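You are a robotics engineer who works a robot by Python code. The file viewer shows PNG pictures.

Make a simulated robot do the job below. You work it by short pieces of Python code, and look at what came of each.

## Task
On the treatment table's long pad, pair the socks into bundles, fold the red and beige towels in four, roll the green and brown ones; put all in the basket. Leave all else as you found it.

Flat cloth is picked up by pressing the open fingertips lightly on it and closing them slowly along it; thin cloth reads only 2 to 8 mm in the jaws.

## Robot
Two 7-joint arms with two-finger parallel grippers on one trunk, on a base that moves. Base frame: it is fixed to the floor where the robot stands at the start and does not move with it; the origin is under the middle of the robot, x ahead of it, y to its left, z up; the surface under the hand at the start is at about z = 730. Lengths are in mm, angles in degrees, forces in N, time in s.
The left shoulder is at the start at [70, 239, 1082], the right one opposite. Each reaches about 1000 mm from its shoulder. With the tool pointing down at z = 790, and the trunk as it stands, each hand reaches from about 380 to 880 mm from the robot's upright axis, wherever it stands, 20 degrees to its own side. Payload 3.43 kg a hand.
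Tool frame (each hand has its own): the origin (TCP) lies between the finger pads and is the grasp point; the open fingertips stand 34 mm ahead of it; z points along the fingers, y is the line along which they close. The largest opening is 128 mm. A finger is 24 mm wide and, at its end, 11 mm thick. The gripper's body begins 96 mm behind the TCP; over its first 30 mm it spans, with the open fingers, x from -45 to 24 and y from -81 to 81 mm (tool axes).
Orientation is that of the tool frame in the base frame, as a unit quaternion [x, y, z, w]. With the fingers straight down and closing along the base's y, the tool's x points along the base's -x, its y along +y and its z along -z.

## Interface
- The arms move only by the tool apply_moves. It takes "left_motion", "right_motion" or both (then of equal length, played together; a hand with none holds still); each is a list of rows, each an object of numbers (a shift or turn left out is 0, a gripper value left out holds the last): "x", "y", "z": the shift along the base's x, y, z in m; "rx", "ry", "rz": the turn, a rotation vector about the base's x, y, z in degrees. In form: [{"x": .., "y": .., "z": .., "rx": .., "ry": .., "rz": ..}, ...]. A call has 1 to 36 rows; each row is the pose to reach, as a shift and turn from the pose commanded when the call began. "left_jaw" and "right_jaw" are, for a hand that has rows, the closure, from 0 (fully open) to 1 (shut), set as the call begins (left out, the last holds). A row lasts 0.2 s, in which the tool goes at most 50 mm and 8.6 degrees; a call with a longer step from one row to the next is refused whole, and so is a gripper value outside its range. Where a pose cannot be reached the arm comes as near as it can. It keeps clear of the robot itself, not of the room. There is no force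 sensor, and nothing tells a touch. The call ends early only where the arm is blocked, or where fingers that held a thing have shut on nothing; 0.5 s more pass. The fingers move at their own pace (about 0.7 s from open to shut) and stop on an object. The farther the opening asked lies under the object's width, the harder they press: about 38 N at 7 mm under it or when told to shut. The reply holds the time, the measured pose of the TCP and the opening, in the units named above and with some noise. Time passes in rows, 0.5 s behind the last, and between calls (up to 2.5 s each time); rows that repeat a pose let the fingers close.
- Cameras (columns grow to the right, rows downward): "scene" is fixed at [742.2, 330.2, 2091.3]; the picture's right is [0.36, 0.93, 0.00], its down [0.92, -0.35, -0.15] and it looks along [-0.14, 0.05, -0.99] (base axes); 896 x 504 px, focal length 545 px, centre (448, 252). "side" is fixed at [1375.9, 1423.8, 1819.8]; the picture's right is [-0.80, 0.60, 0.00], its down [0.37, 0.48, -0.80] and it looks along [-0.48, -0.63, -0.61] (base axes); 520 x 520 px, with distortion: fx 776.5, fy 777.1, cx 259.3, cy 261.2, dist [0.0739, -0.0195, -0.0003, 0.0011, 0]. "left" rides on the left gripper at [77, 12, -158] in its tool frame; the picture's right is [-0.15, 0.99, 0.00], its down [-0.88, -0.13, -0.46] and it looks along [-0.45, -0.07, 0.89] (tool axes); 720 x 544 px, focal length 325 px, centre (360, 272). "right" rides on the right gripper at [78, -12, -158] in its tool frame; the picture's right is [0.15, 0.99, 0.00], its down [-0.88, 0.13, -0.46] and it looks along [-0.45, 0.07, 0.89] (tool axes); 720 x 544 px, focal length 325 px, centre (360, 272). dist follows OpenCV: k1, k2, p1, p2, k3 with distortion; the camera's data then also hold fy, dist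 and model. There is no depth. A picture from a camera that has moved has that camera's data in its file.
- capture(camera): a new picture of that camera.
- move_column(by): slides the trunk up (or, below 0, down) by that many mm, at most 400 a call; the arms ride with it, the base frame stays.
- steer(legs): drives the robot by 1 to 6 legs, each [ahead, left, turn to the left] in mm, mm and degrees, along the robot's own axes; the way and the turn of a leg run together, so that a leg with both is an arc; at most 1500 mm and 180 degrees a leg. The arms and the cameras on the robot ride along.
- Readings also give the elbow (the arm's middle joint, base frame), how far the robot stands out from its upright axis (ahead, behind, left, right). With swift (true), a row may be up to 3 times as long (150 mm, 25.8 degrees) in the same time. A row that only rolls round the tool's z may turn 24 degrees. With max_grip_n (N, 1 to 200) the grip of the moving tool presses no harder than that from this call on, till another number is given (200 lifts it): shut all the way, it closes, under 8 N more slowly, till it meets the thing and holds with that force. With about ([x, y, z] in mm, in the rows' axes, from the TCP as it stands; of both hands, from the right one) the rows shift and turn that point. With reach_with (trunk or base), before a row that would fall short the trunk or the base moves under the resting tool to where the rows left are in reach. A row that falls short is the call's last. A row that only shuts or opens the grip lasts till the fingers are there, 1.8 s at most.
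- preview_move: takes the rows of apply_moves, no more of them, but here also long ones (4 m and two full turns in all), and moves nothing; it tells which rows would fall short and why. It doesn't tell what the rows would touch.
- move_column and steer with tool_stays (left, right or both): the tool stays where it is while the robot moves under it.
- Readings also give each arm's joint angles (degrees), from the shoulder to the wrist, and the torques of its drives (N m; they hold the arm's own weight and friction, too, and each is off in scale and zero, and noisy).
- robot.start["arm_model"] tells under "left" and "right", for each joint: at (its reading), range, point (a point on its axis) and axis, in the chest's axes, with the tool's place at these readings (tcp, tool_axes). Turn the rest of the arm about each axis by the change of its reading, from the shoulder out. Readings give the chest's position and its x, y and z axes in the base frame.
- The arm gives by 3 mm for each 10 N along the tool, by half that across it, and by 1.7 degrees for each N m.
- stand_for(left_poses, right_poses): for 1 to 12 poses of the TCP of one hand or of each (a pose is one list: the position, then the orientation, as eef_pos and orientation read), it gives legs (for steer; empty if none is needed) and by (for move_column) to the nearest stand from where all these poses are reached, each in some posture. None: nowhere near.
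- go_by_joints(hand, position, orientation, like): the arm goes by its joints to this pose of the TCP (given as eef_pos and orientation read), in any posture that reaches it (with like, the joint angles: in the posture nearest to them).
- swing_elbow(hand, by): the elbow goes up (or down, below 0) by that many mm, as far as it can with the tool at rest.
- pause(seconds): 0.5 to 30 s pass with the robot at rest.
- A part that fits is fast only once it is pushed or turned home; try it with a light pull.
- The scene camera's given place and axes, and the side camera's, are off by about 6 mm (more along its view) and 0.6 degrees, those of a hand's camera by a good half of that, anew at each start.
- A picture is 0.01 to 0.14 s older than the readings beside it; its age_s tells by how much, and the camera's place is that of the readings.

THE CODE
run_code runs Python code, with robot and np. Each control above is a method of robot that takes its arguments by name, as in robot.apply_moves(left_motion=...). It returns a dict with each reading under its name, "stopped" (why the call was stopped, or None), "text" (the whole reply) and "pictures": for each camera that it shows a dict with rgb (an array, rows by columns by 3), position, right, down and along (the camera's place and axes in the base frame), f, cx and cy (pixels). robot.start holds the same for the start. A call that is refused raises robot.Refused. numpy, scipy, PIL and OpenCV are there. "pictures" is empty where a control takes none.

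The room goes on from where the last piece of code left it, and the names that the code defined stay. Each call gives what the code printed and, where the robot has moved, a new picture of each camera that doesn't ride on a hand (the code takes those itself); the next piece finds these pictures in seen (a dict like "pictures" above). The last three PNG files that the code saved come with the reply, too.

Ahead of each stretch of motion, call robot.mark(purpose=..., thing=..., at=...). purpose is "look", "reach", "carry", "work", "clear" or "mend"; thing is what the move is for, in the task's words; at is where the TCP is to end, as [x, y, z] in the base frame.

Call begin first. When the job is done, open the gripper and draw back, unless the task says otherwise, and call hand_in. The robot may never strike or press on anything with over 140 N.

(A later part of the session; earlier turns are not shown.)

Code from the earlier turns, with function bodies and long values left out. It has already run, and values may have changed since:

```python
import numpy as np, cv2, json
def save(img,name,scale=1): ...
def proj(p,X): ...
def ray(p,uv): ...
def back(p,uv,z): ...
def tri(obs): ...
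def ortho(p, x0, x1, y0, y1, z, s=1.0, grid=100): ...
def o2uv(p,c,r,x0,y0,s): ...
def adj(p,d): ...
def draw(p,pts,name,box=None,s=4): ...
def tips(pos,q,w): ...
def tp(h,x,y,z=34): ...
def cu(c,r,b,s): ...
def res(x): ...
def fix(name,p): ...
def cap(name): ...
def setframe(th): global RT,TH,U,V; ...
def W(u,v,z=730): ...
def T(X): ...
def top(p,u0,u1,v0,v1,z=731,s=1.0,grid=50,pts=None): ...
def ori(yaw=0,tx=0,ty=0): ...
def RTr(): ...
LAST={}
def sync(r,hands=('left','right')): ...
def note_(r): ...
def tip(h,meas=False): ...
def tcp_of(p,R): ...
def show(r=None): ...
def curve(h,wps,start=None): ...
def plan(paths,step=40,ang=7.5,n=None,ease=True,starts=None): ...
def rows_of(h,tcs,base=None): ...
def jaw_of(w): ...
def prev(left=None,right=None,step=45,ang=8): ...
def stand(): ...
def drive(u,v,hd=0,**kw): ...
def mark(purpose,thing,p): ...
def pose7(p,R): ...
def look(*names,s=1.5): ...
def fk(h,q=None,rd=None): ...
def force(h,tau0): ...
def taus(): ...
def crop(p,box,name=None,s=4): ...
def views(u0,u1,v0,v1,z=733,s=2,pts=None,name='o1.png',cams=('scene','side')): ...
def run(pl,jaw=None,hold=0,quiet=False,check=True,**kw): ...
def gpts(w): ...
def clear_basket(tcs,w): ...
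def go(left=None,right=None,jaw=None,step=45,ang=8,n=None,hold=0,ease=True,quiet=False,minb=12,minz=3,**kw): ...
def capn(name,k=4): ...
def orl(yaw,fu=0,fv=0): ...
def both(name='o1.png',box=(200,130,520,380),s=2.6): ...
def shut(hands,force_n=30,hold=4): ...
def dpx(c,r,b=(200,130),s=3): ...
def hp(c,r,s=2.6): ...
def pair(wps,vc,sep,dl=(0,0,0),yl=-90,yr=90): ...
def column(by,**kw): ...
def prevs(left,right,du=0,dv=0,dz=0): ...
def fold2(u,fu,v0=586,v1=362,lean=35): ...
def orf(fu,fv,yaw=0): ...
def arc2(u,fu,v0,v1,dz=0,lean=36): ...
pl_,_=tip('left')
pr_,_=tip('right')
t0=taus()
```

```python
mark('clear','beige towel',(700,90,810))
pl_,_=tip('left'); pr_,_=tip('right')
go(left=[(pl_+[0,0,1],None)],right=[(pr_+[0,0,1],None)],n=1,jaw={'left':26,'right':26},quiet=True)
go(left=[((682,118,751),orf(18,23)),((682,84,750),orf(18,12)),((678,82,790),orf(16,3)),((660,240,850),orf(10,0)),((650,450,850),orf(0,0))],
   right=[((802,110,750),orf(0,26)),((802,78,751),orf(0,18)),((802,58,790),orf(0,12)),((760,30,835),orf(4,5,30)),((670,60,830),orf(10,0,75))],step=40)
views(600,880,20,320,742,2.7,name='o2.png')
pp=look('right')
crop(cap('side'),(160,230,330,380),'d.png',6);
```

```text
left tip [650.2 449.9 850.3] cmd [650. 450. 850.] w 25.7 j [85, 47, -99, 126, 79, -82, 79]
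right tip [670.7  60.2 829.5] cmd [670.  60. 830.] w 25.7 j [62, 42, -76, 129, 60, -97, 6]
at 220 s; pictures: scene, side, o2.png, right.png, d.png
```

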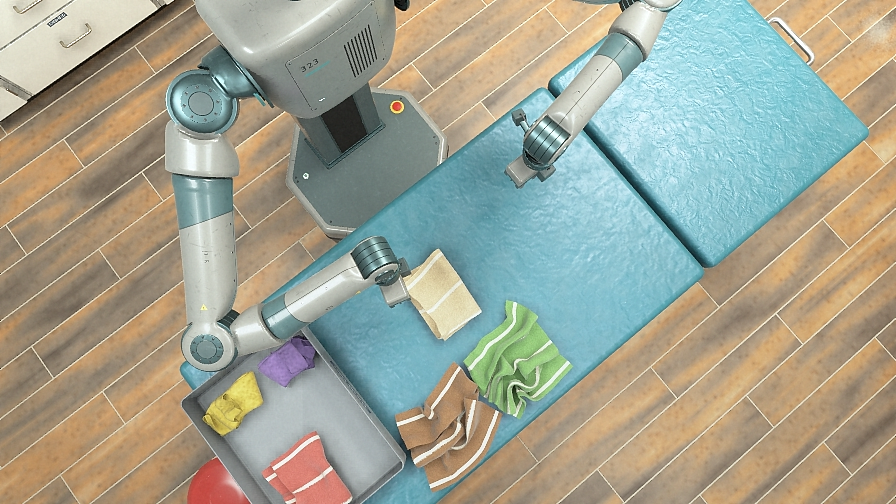

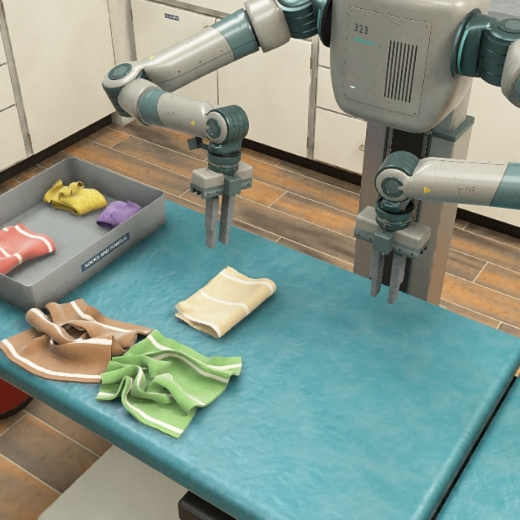

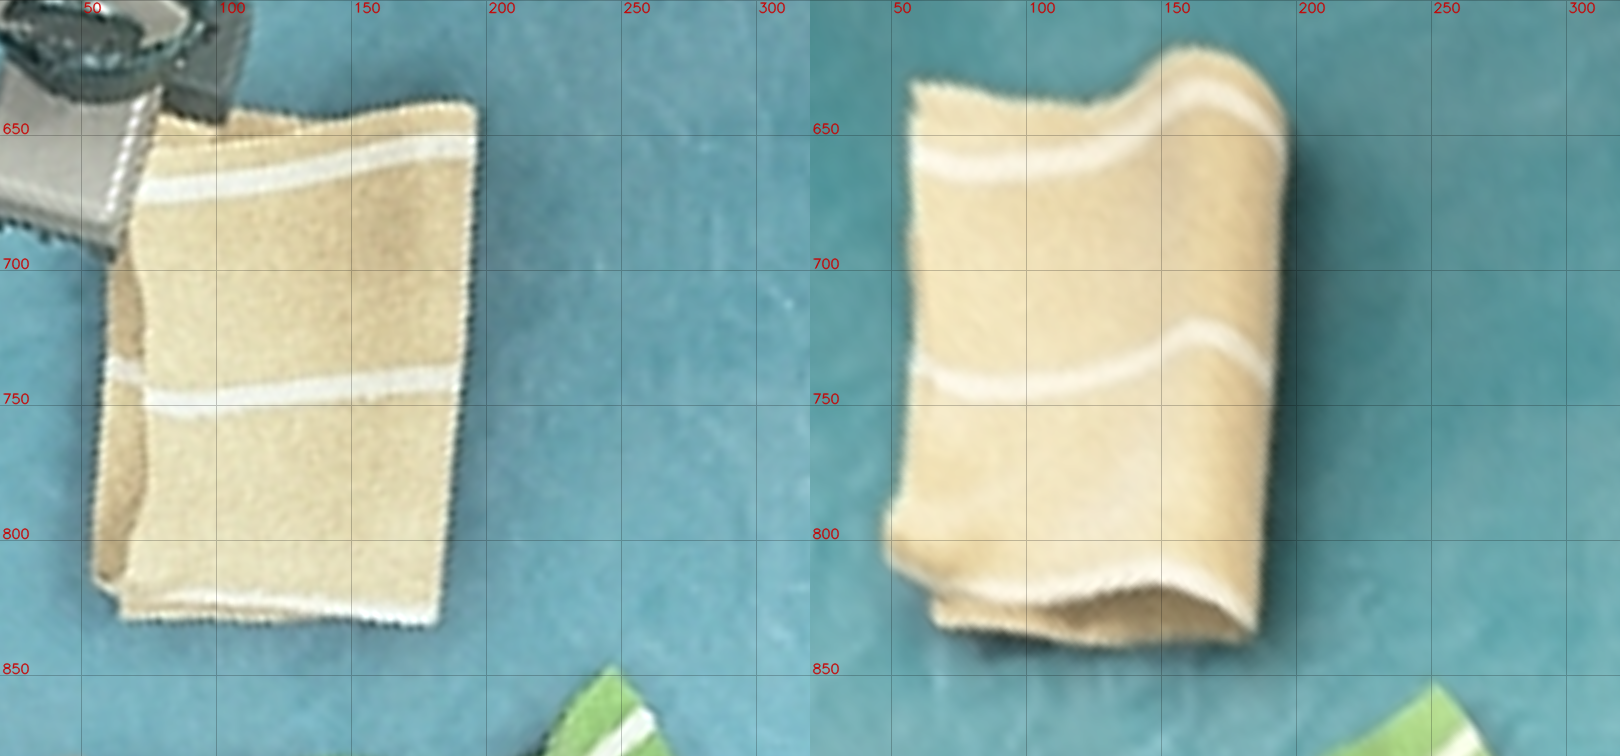

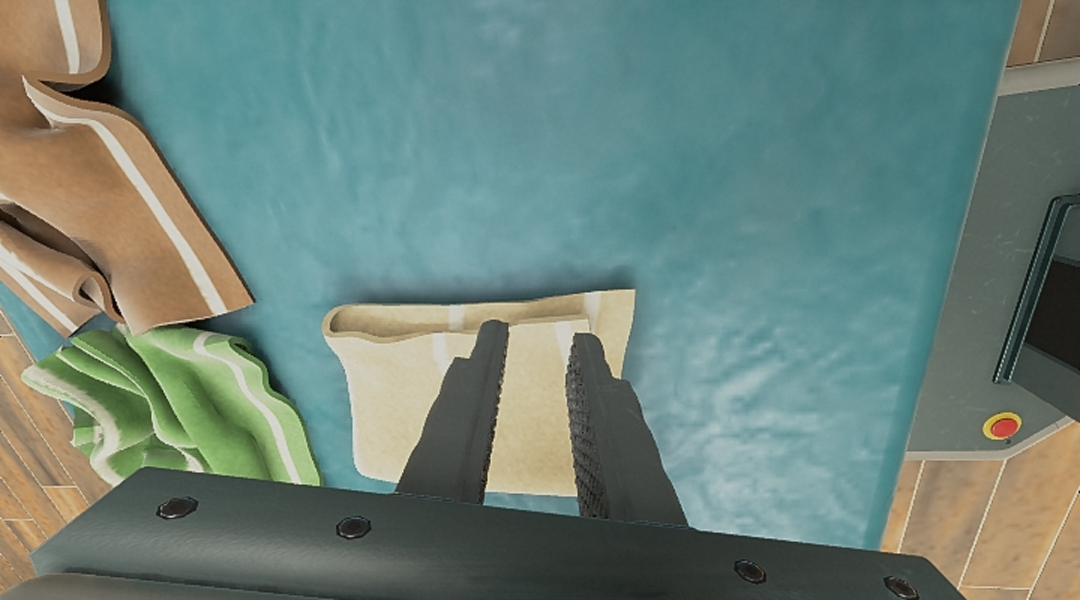

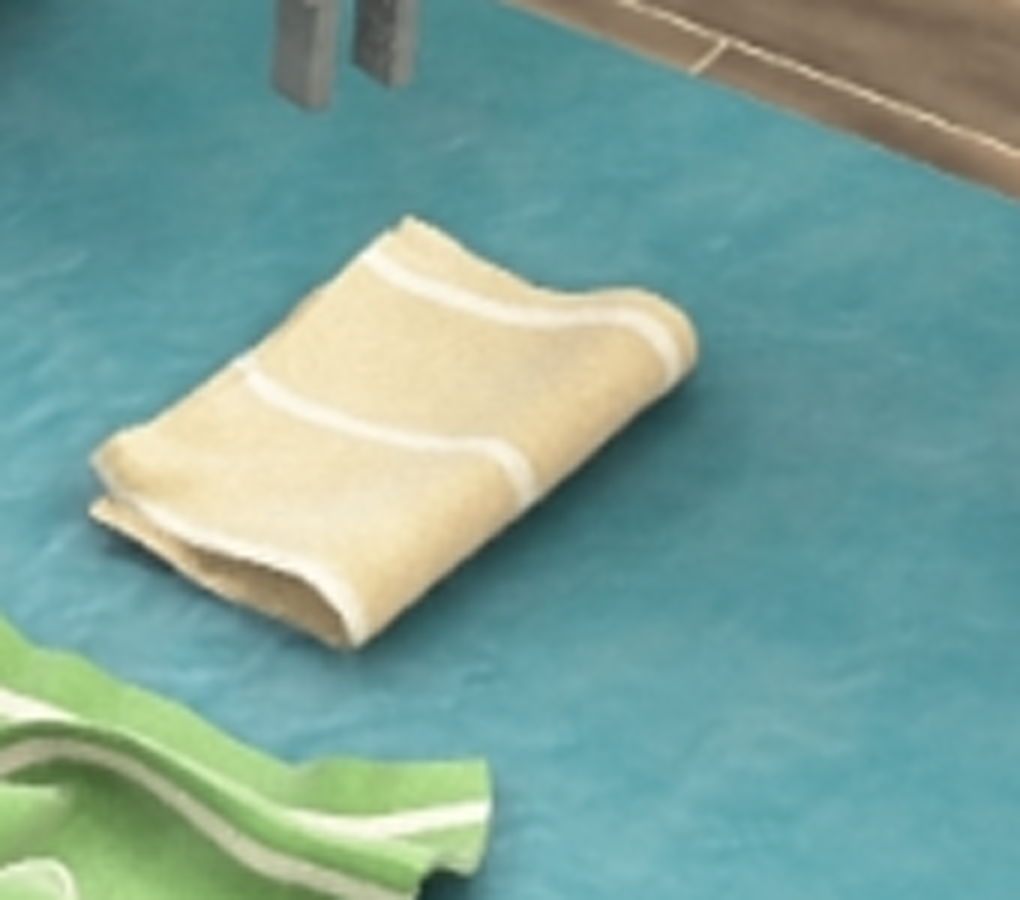

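```python
mark('reach','folded beige towel',(664,124,735))
sync(LAST)
go(right=[((664,118,785),orl(87,11,0)),((663,124,758),None)],jaw={'right':58},quiet=True)
t0=taus()
go(right=[((664,124,733),None)],n=2)
print(force('right',t0['right'])[0])
a=crop(cap('right'),(200,130,520,380),s=2.6)
go(right=[((676,124,733.5),orl(87,13,0))],n=2,hold=5,jaw={'right':0},max_grip_n=25)
save(np.hstack([a,crop(cap('right'),(200,130,520,380),s=2.6)]),'o1.png')
crop(cap('side'),(160,230,330,380),'d.png',6);
```

```text
left tip [649.3 450.1 850.7] cmd [650.2 449.9 850.3] w 25.7 j [86, 47, -100, 126, 80, -81, 79]
right tip [663.7 123.7 737.5] cmd [664. 124. 733.] w 57.3 j [56, 34, -85, 122, 47, -92, -2]
[-3.3 -3.1 12. ]
left tip [649.9 450.3 850.2] cmd [650.2 449.9 850.3] w 25.7 j [86, 47, -100, 126, 80, -81, 79]
right tip [678.4 124.8 739. ] cmd [676.  124.  733.5] w 16.8 j [56, 34, -85, 121, 45, -91, -2]
at 225 s; pictures: scene, side, o1.png, d.png
```

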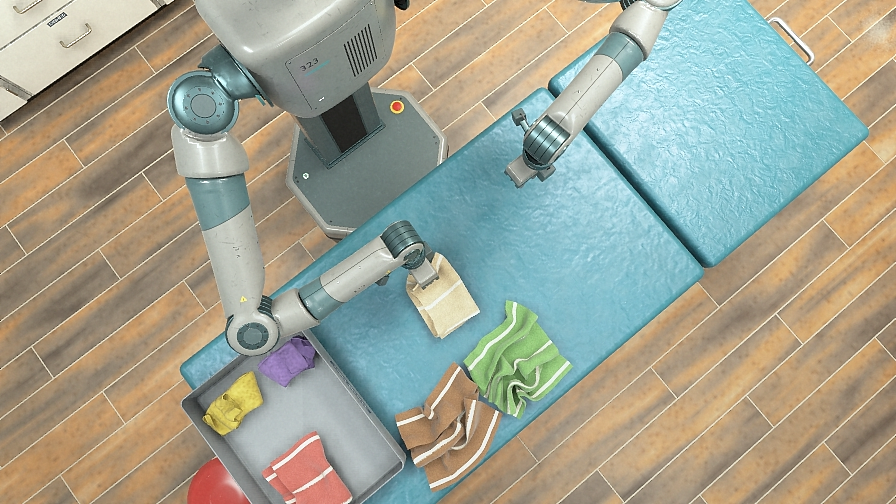

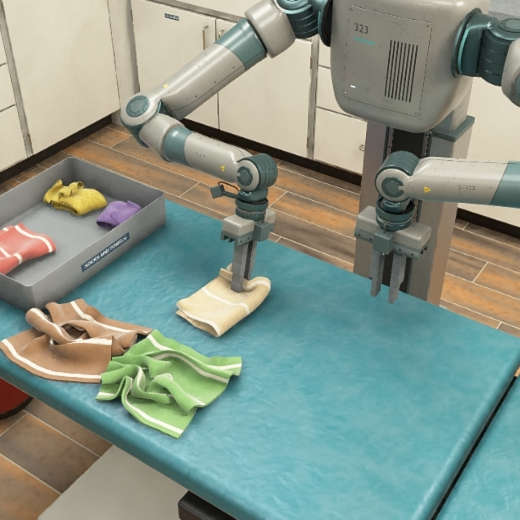

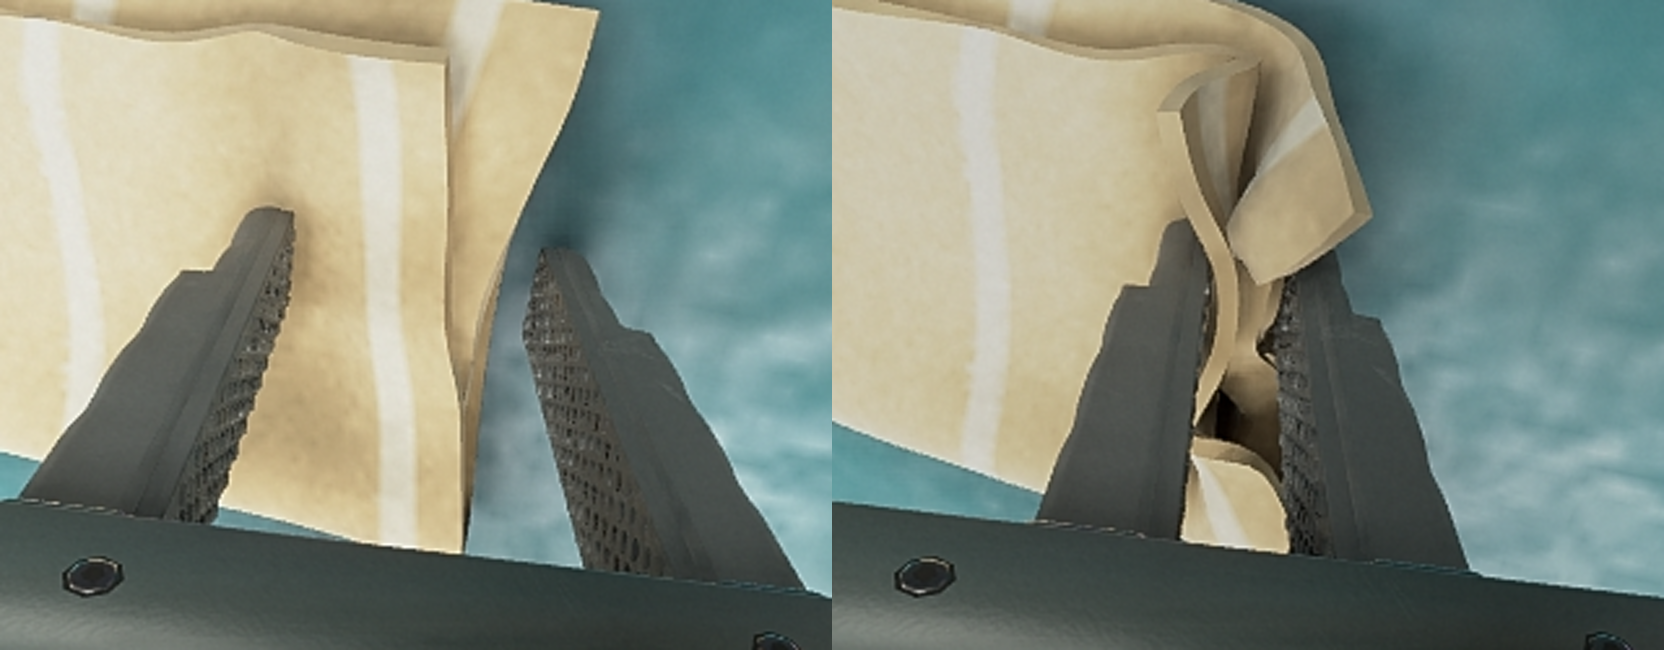

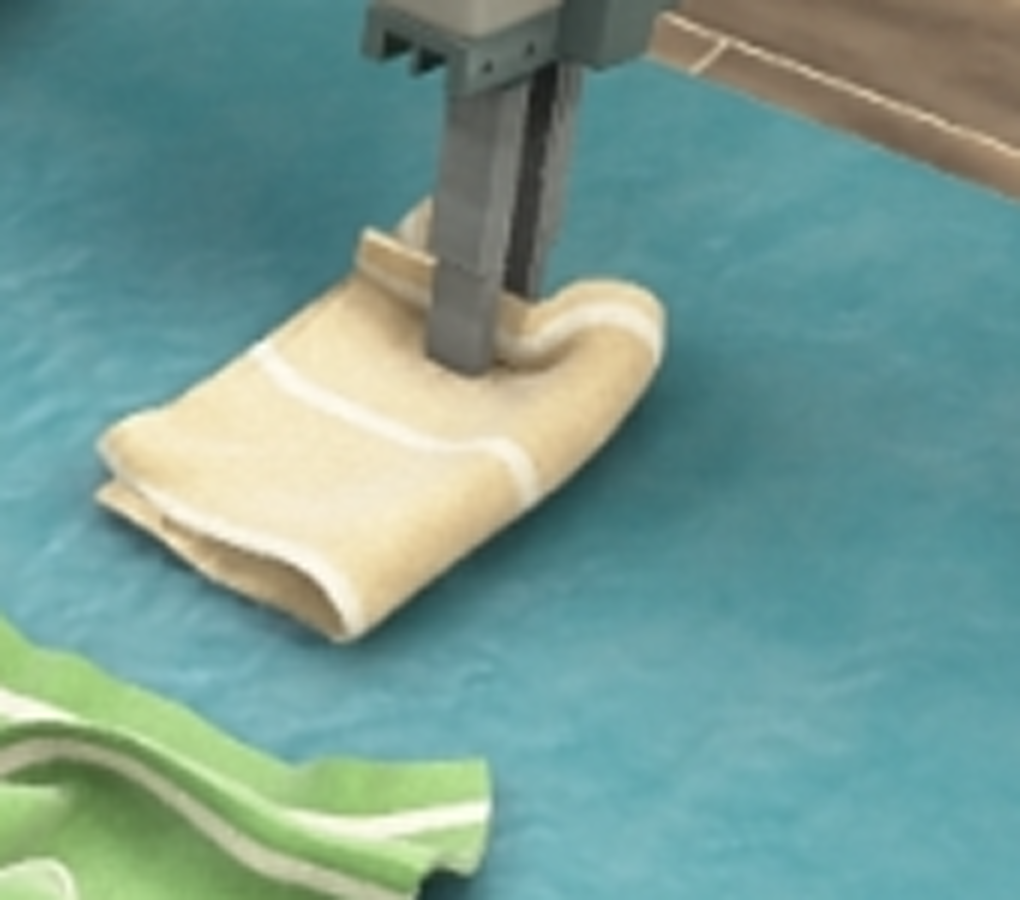

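```python
mark('carry','folded beige towel',(835,-252,752))
go(right=[((684,124,790),orl(88,16)),((720,110,890),orl(90,22)),((770,10,990),orl(90,26))],step=35)
a=crop(cap('right'),(200,0,620,380),s=2)
b=crop(cap('side'),(80,110,280,300),s=4)
save(np.hstack([a,b]),'o1.png')
```

```text
left tip [650.2 449.7 850.3] cmd [650.2 449.9 850.3] w 25.7 j [86, 47, -100, 126, 80, -81, 79]
right tip [769.8   9.7 990.1] cmd [770.  10. 990.] w 9.4 j [77, 49, -69, 128, 64, -97, -17]
at 228 s; pictures: scene, side, o1.png
```

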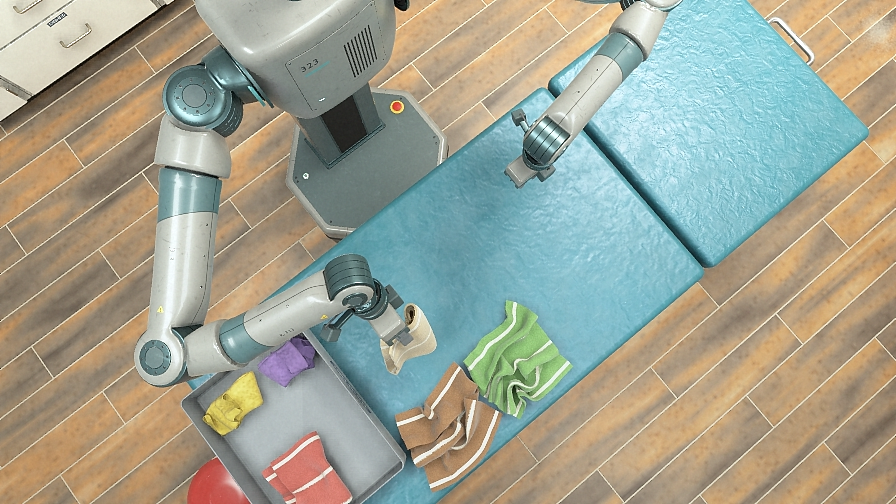

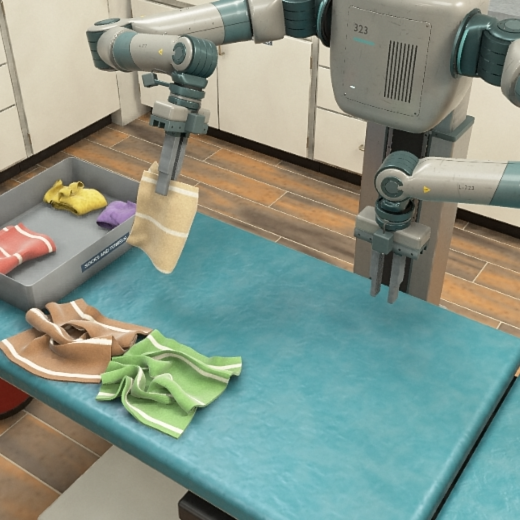

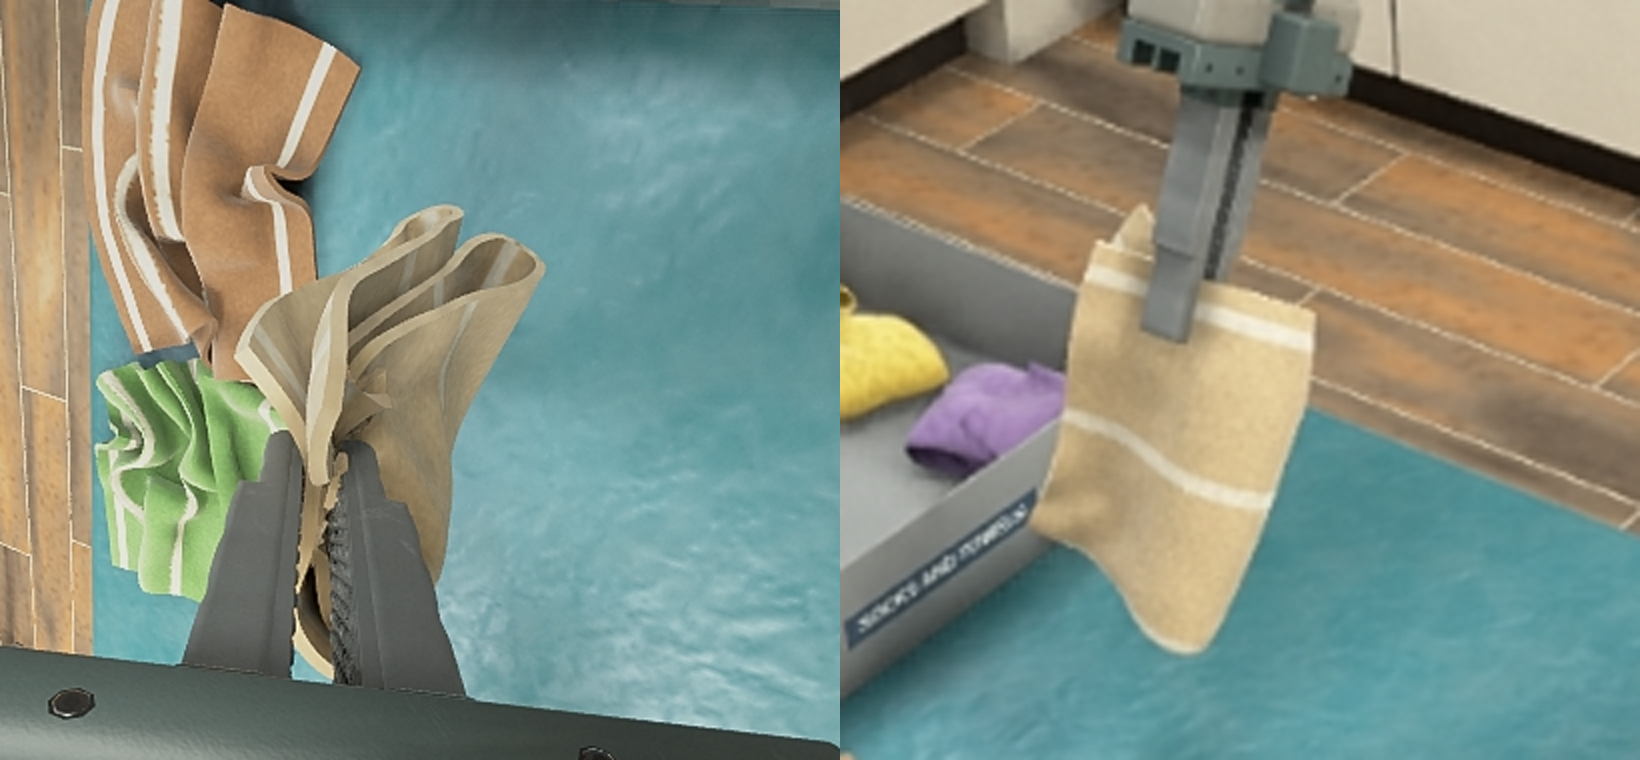

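```python
go(right=[((860,-160,1000),orl(90,28)),((945,-256,990),orl(90,30)),((962,-259,935),orl(90,30)),((960,-259,895),orl(90,31))],step=40,quiet=True)
a=crop(cap('right'),(150,0,620,380),s=1.9)
go(right=[((935,-259,868),orl(90,33)),((885,-259,815),orl(90,38)),((848,-259,775),orl(90,42)),((826,-259,753),orl(90,44))],step=24)
save(np.hstack([a,crop(cap('right'),(150,0,620,380),s=1.9)]),'o1.png')
crop(cap('side'),(0,120,200,310),'d.png',s=4);
```

```text
left tip [650.2 449.2 849.9] cmd [650.2 449.9 850.3] w 25.7 j [86, 47, -100, 126, 80, -81, 79]
right tip [ 825.6 -259.3  753.9] cmd [ 826. -259.  753.] w 9.0 j [39, 71, -68, 102, 28, -35, -31]
at 238 s; pictures: scene, side, o1.png, d.png
```

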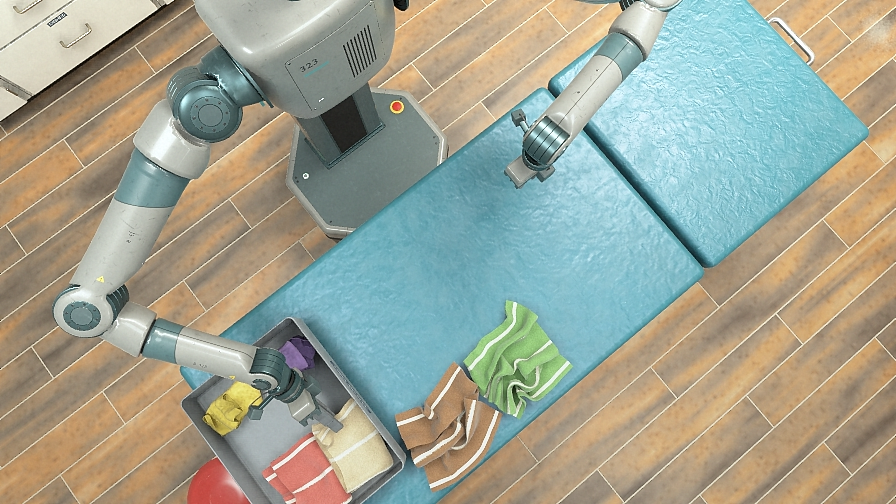

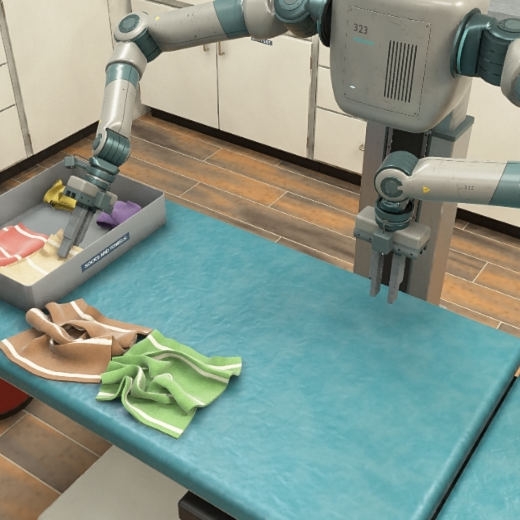

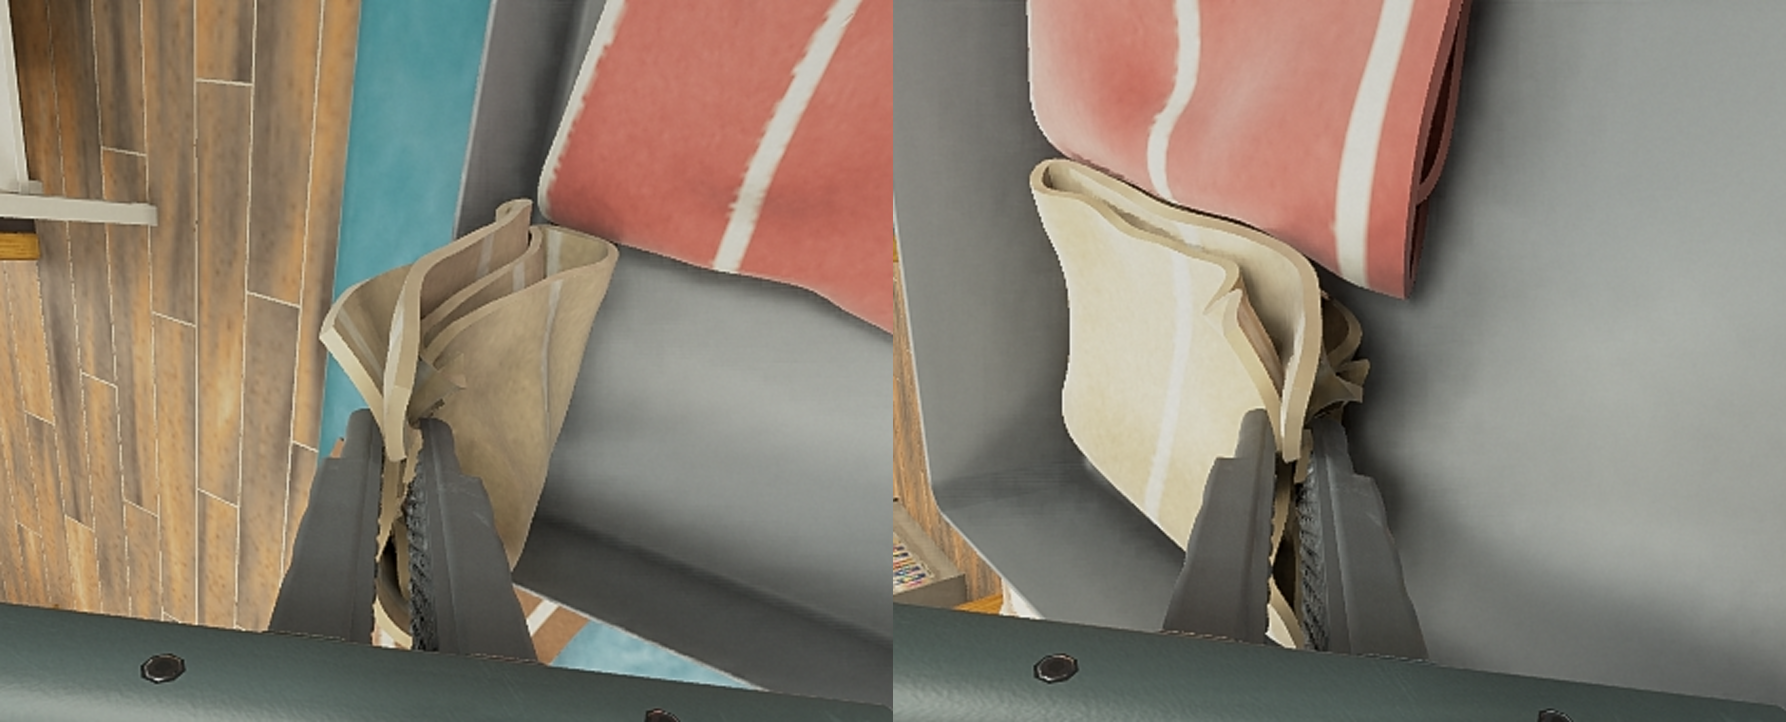

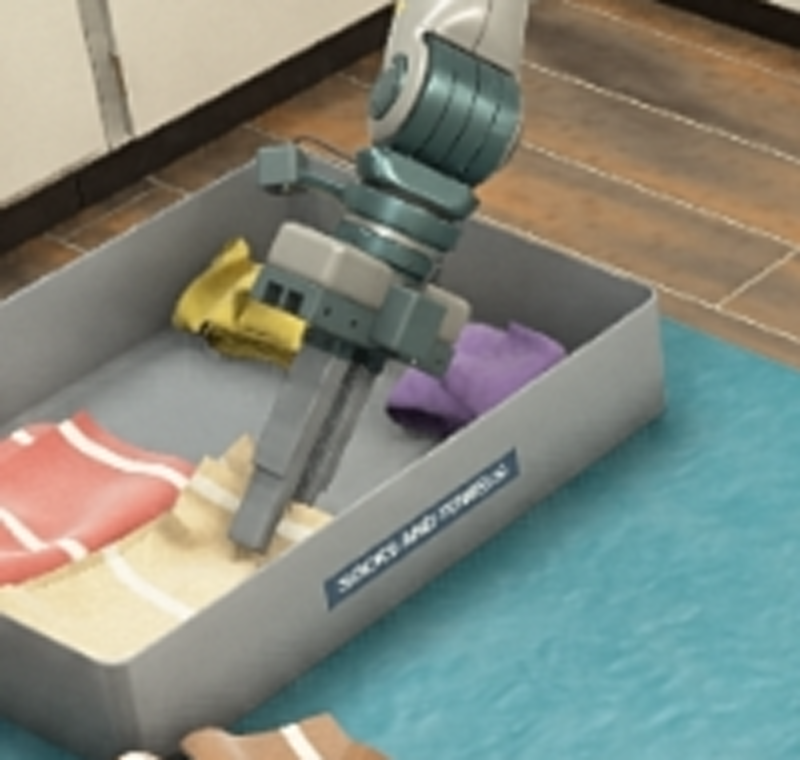

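```python
mark('clear','folded beige towel',(790,-250,880))
go(right=[((825,-259,755),None)],n=1,jaw={'right':28},quiet=True)
go(right=[((790,-259,763),orl(90,40)),((772,-259,810),orl(88,30)),((780,-255,870),orl(75,16))],step=35)
R1=cap('right'); save(R1['rgb'][:400],'right.png',1.5)
save(np.hstack([top(R1,720,1020,-520,-160,742,2.4),top(cap('scene'),720,1020,-520,-160,742,2.4)]),'o1.png')
crop(cap('side'),(0,120,200,310),'d.png',s=5);
```

```text
left tip [650.1 449.  849.9] cmd [650.2 449.9 850.3] w 25.7 j [86, 47, -100, 126, 80, -81, 79]
right tip [ 779.7 -255.2  870.9] cmd [ 780. -255.  870.] w 28.1 j [60, 71, -64, 104, 72, -76, -44]
at 241 s; pictures: scene, side, right.png, o1.png, d.png
```

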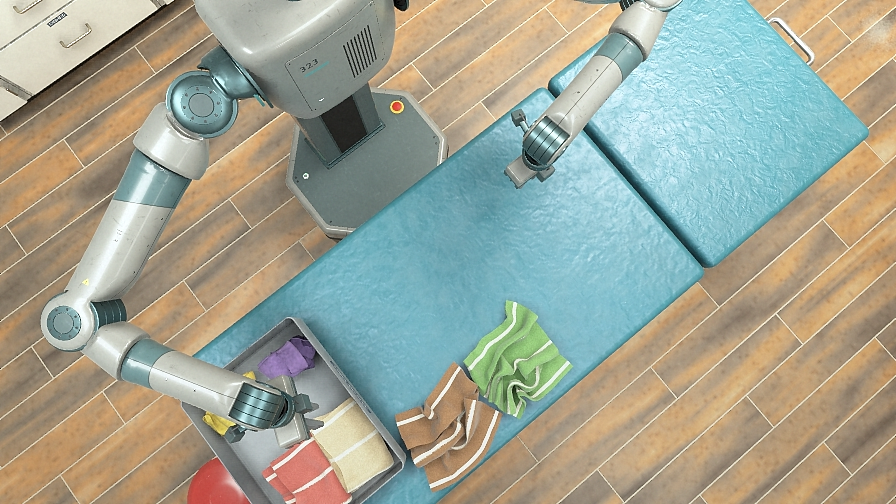

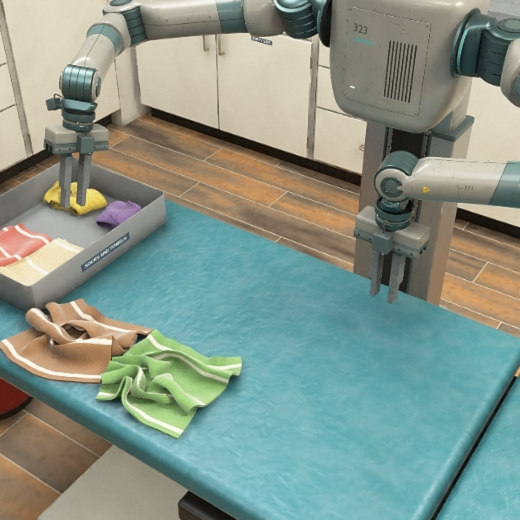

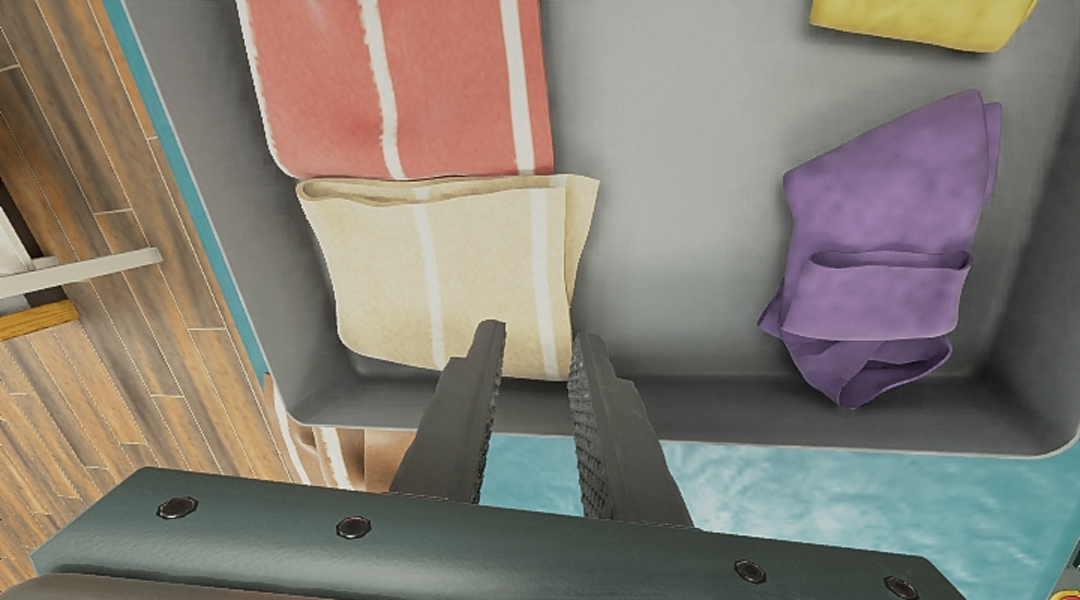

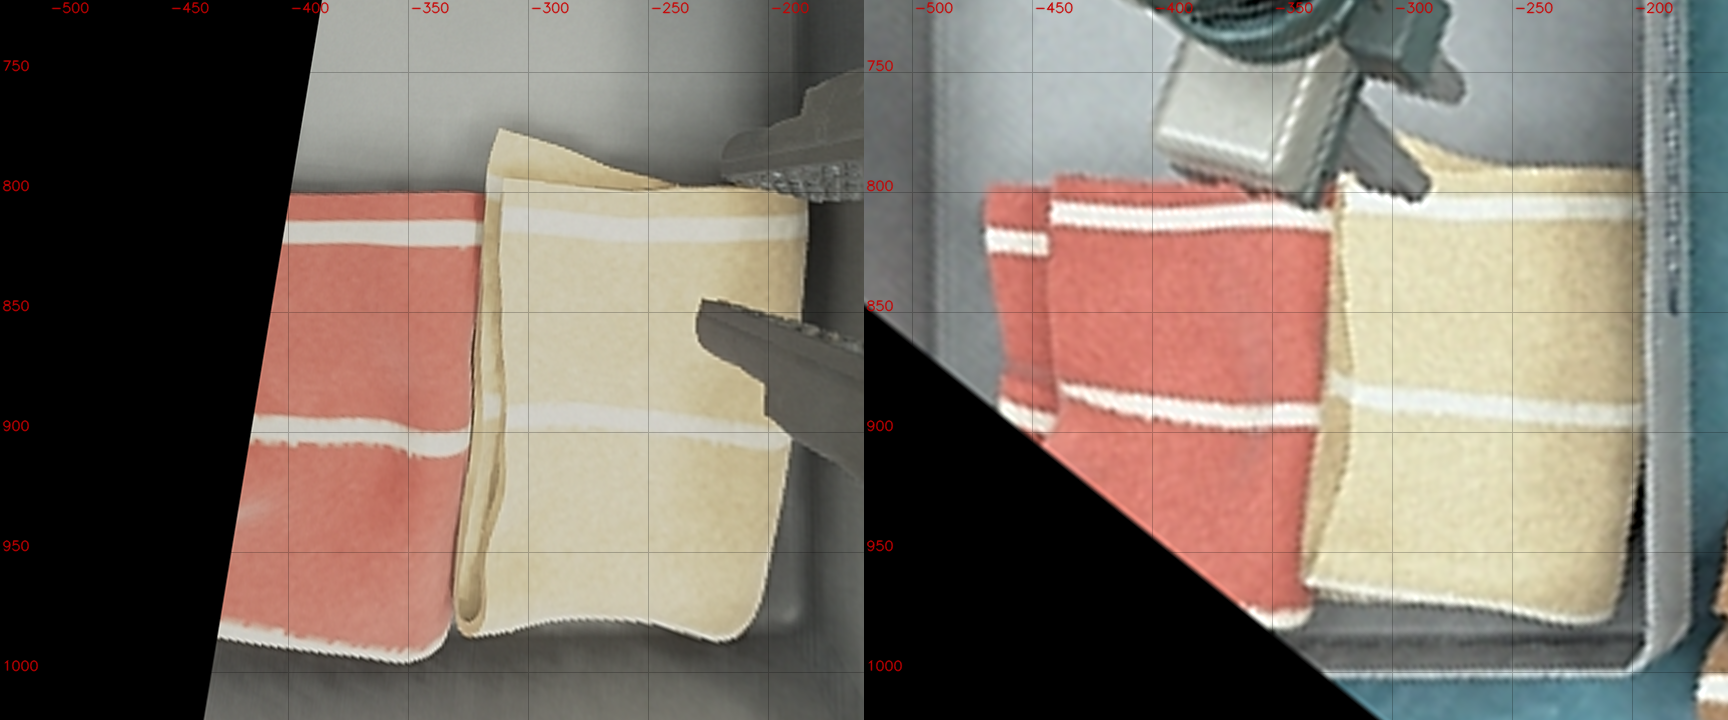

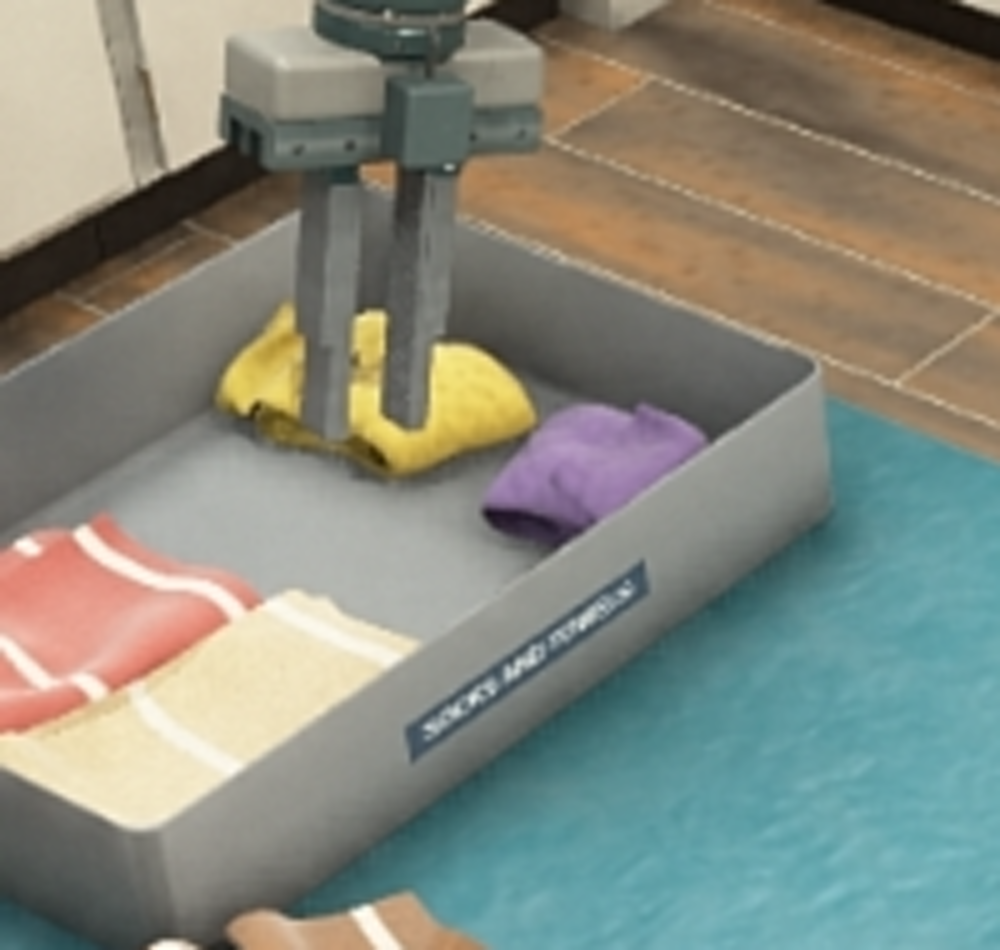

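```python
mark('reach','green towel corners',(885,165,733))
go(right=[((810,-150,880),orl(80,8)),((880,40,840),orl(90,4,6)),((900,84,795),orl(94,4,8))],
   left=[((700,400,850),orl(-12)),((820,285,830),orl(-38,4,-4)),((860,248,790),orl(-48,7,-5))],jaw={'left':40,'right':44})
pp=look('left','right')
save(np.hstack([top(pp['right'],830,1010,0,180,742,4,25),top(pp['left'],800,980,160,340,735,4,25)]),'o1.png')
```

```text
left tip [859.6 247.6 789.4] cmd [860. 248. 790.] w 39.8 j [81, 15, -100, 80, 78, -69, 20]
right tip [899.9  83.7 795.8] cmd [900.  84. 795.] w 44.1 j [67, 27, -71, 75, 71, -83, -50]
at 244 s; pictures: scene, side, left.png, right.png, o1.png
```

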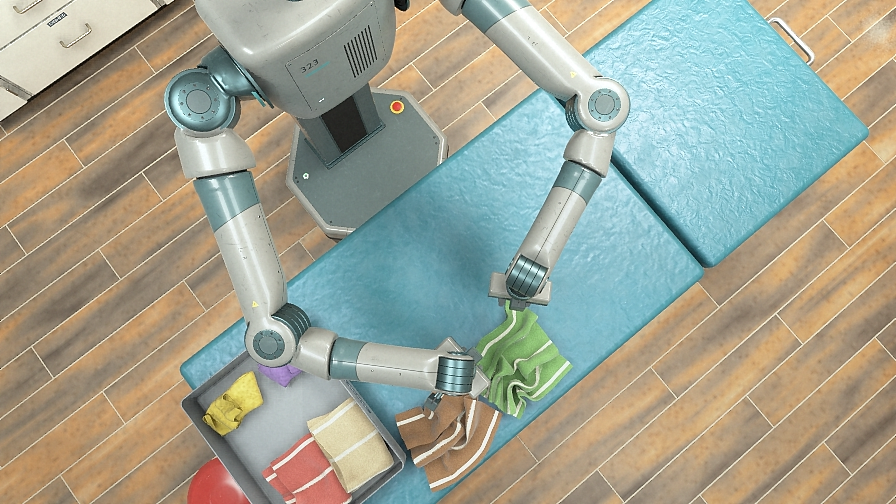

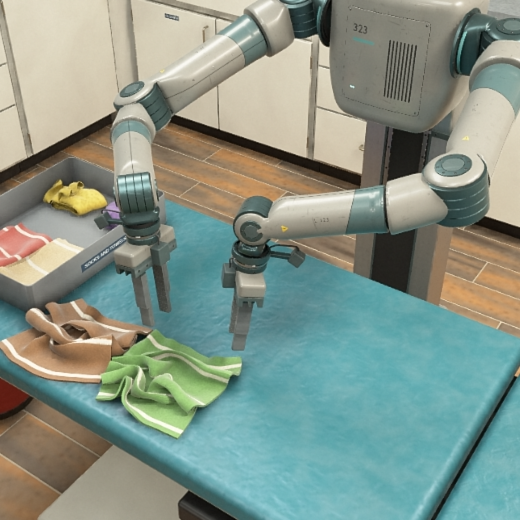

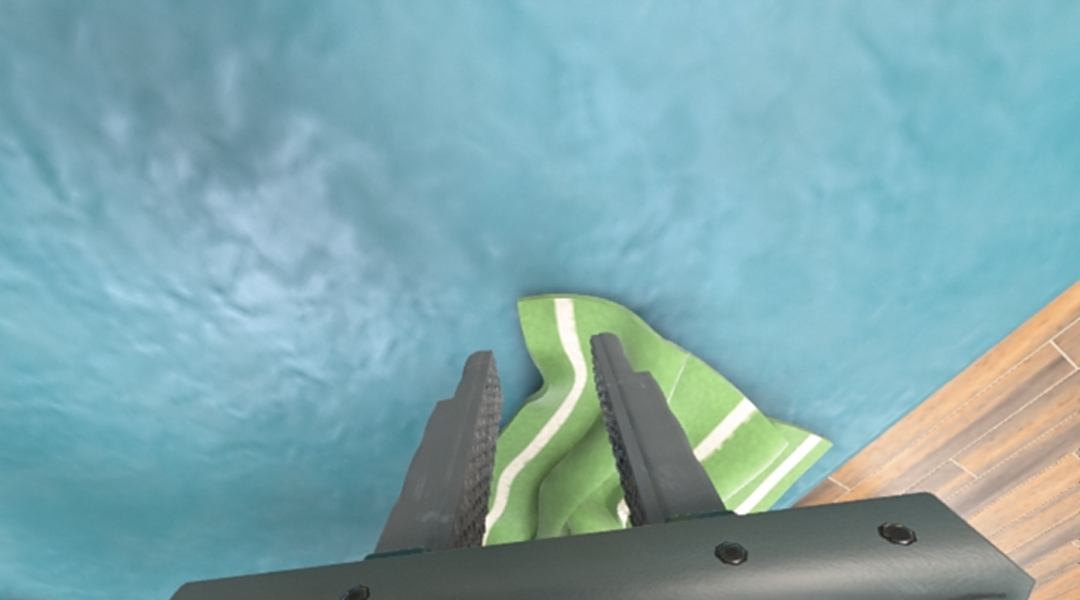

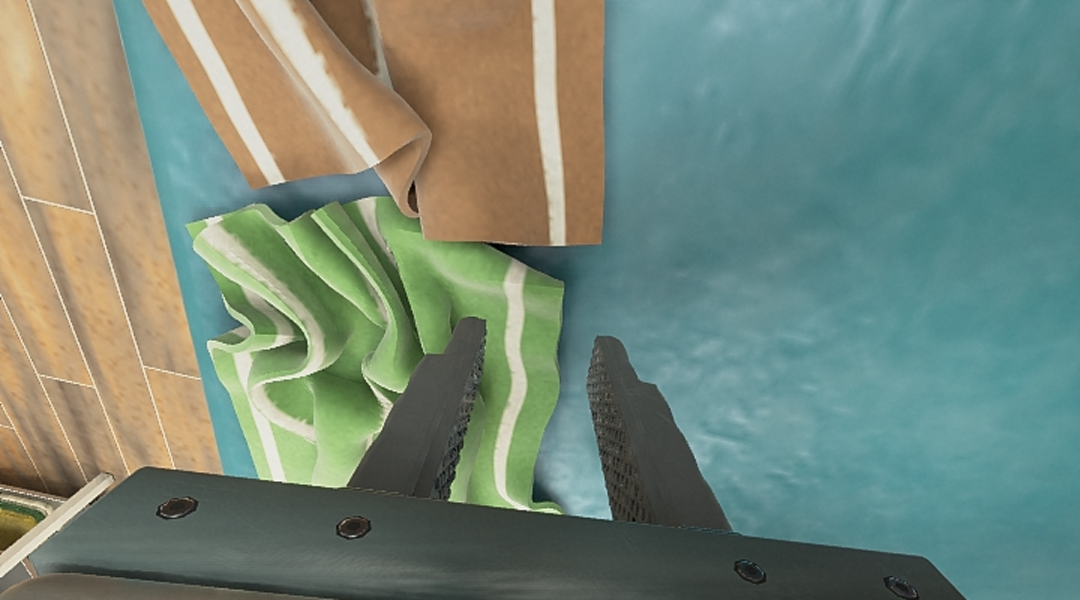

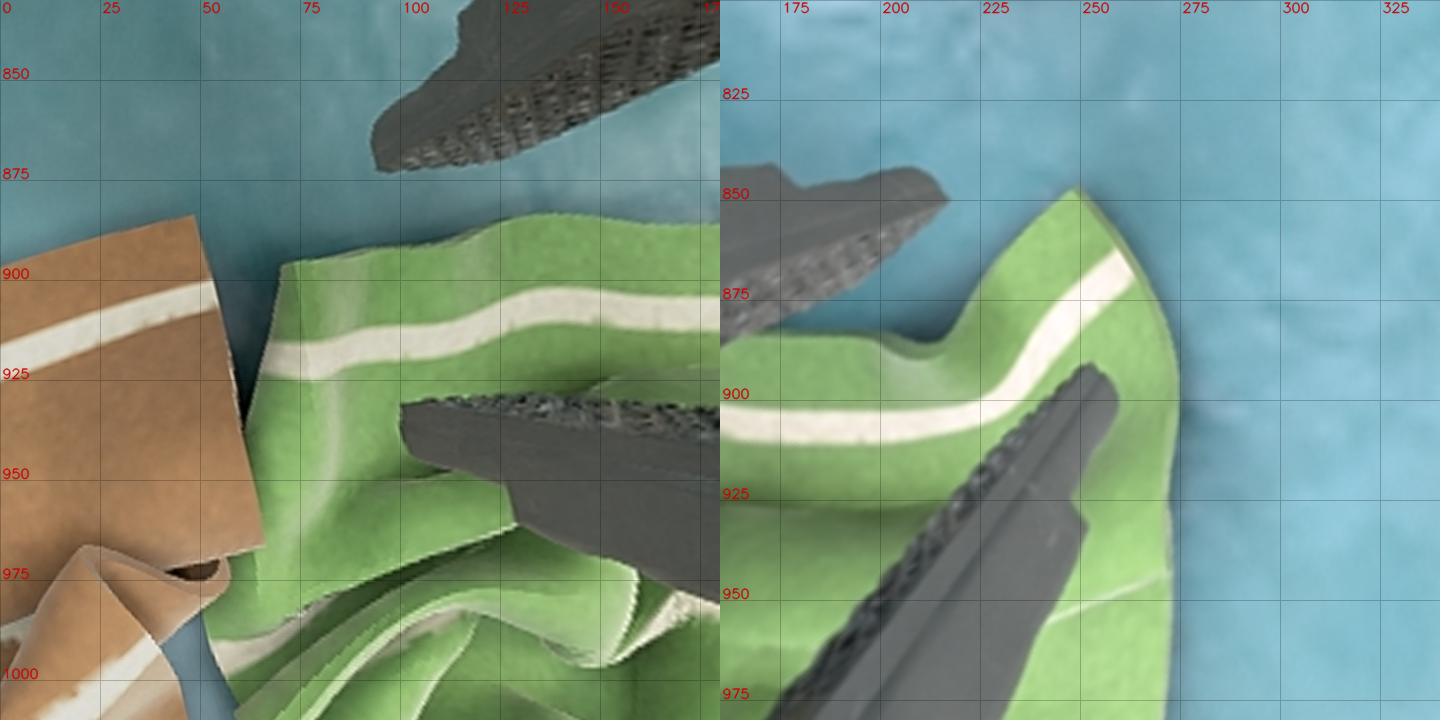

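```python
sync(LAST)
oR=orl(96,3.6,6.5); oL=orl(-46,8,-2)
go(left=[((863,243,765),oL),((865,243.5,746),None)],right=[((900,88,768),oR),((902,88,748),None)],step=25,quiet=True,jaw={'right':40})
t0=taus()
go(left=[((866.4,244.2,730.5),None)],right=[((903,88,730.5),None)],n=2)
for h in t0: print(h,force(h,t0[h])[0])
both('o2.png')
shut(['left','right'])
both()
```

```text
left tip [866.7 244.9 733. ] cmd [866.4 244.2 730.5] w 39.8 j [77, 11, -102, 73, 74, -68, 21]
right tip [903.3  87.9 734.3] cmd [903.   88.  730.5] w 40.2 j [64, 24, -73, 68, 68, -79, -54]
left [-0.8  1.4  5. ]
right [-1.8 -2.5  8.6]
left tip [868.  245.6 733.4] cmd [866.4 244.2 730.5] w 4.7 j [77, 11, -101, 72, 74, -68, 20]
right tip [904.2  89.1 735.7] cmd [903.   88.  730.5] w 5.1 j [64, 24, -73, 68, 67, -79, -54]
at 249 s; pictures: scene, side, o2.png, o1.png
```

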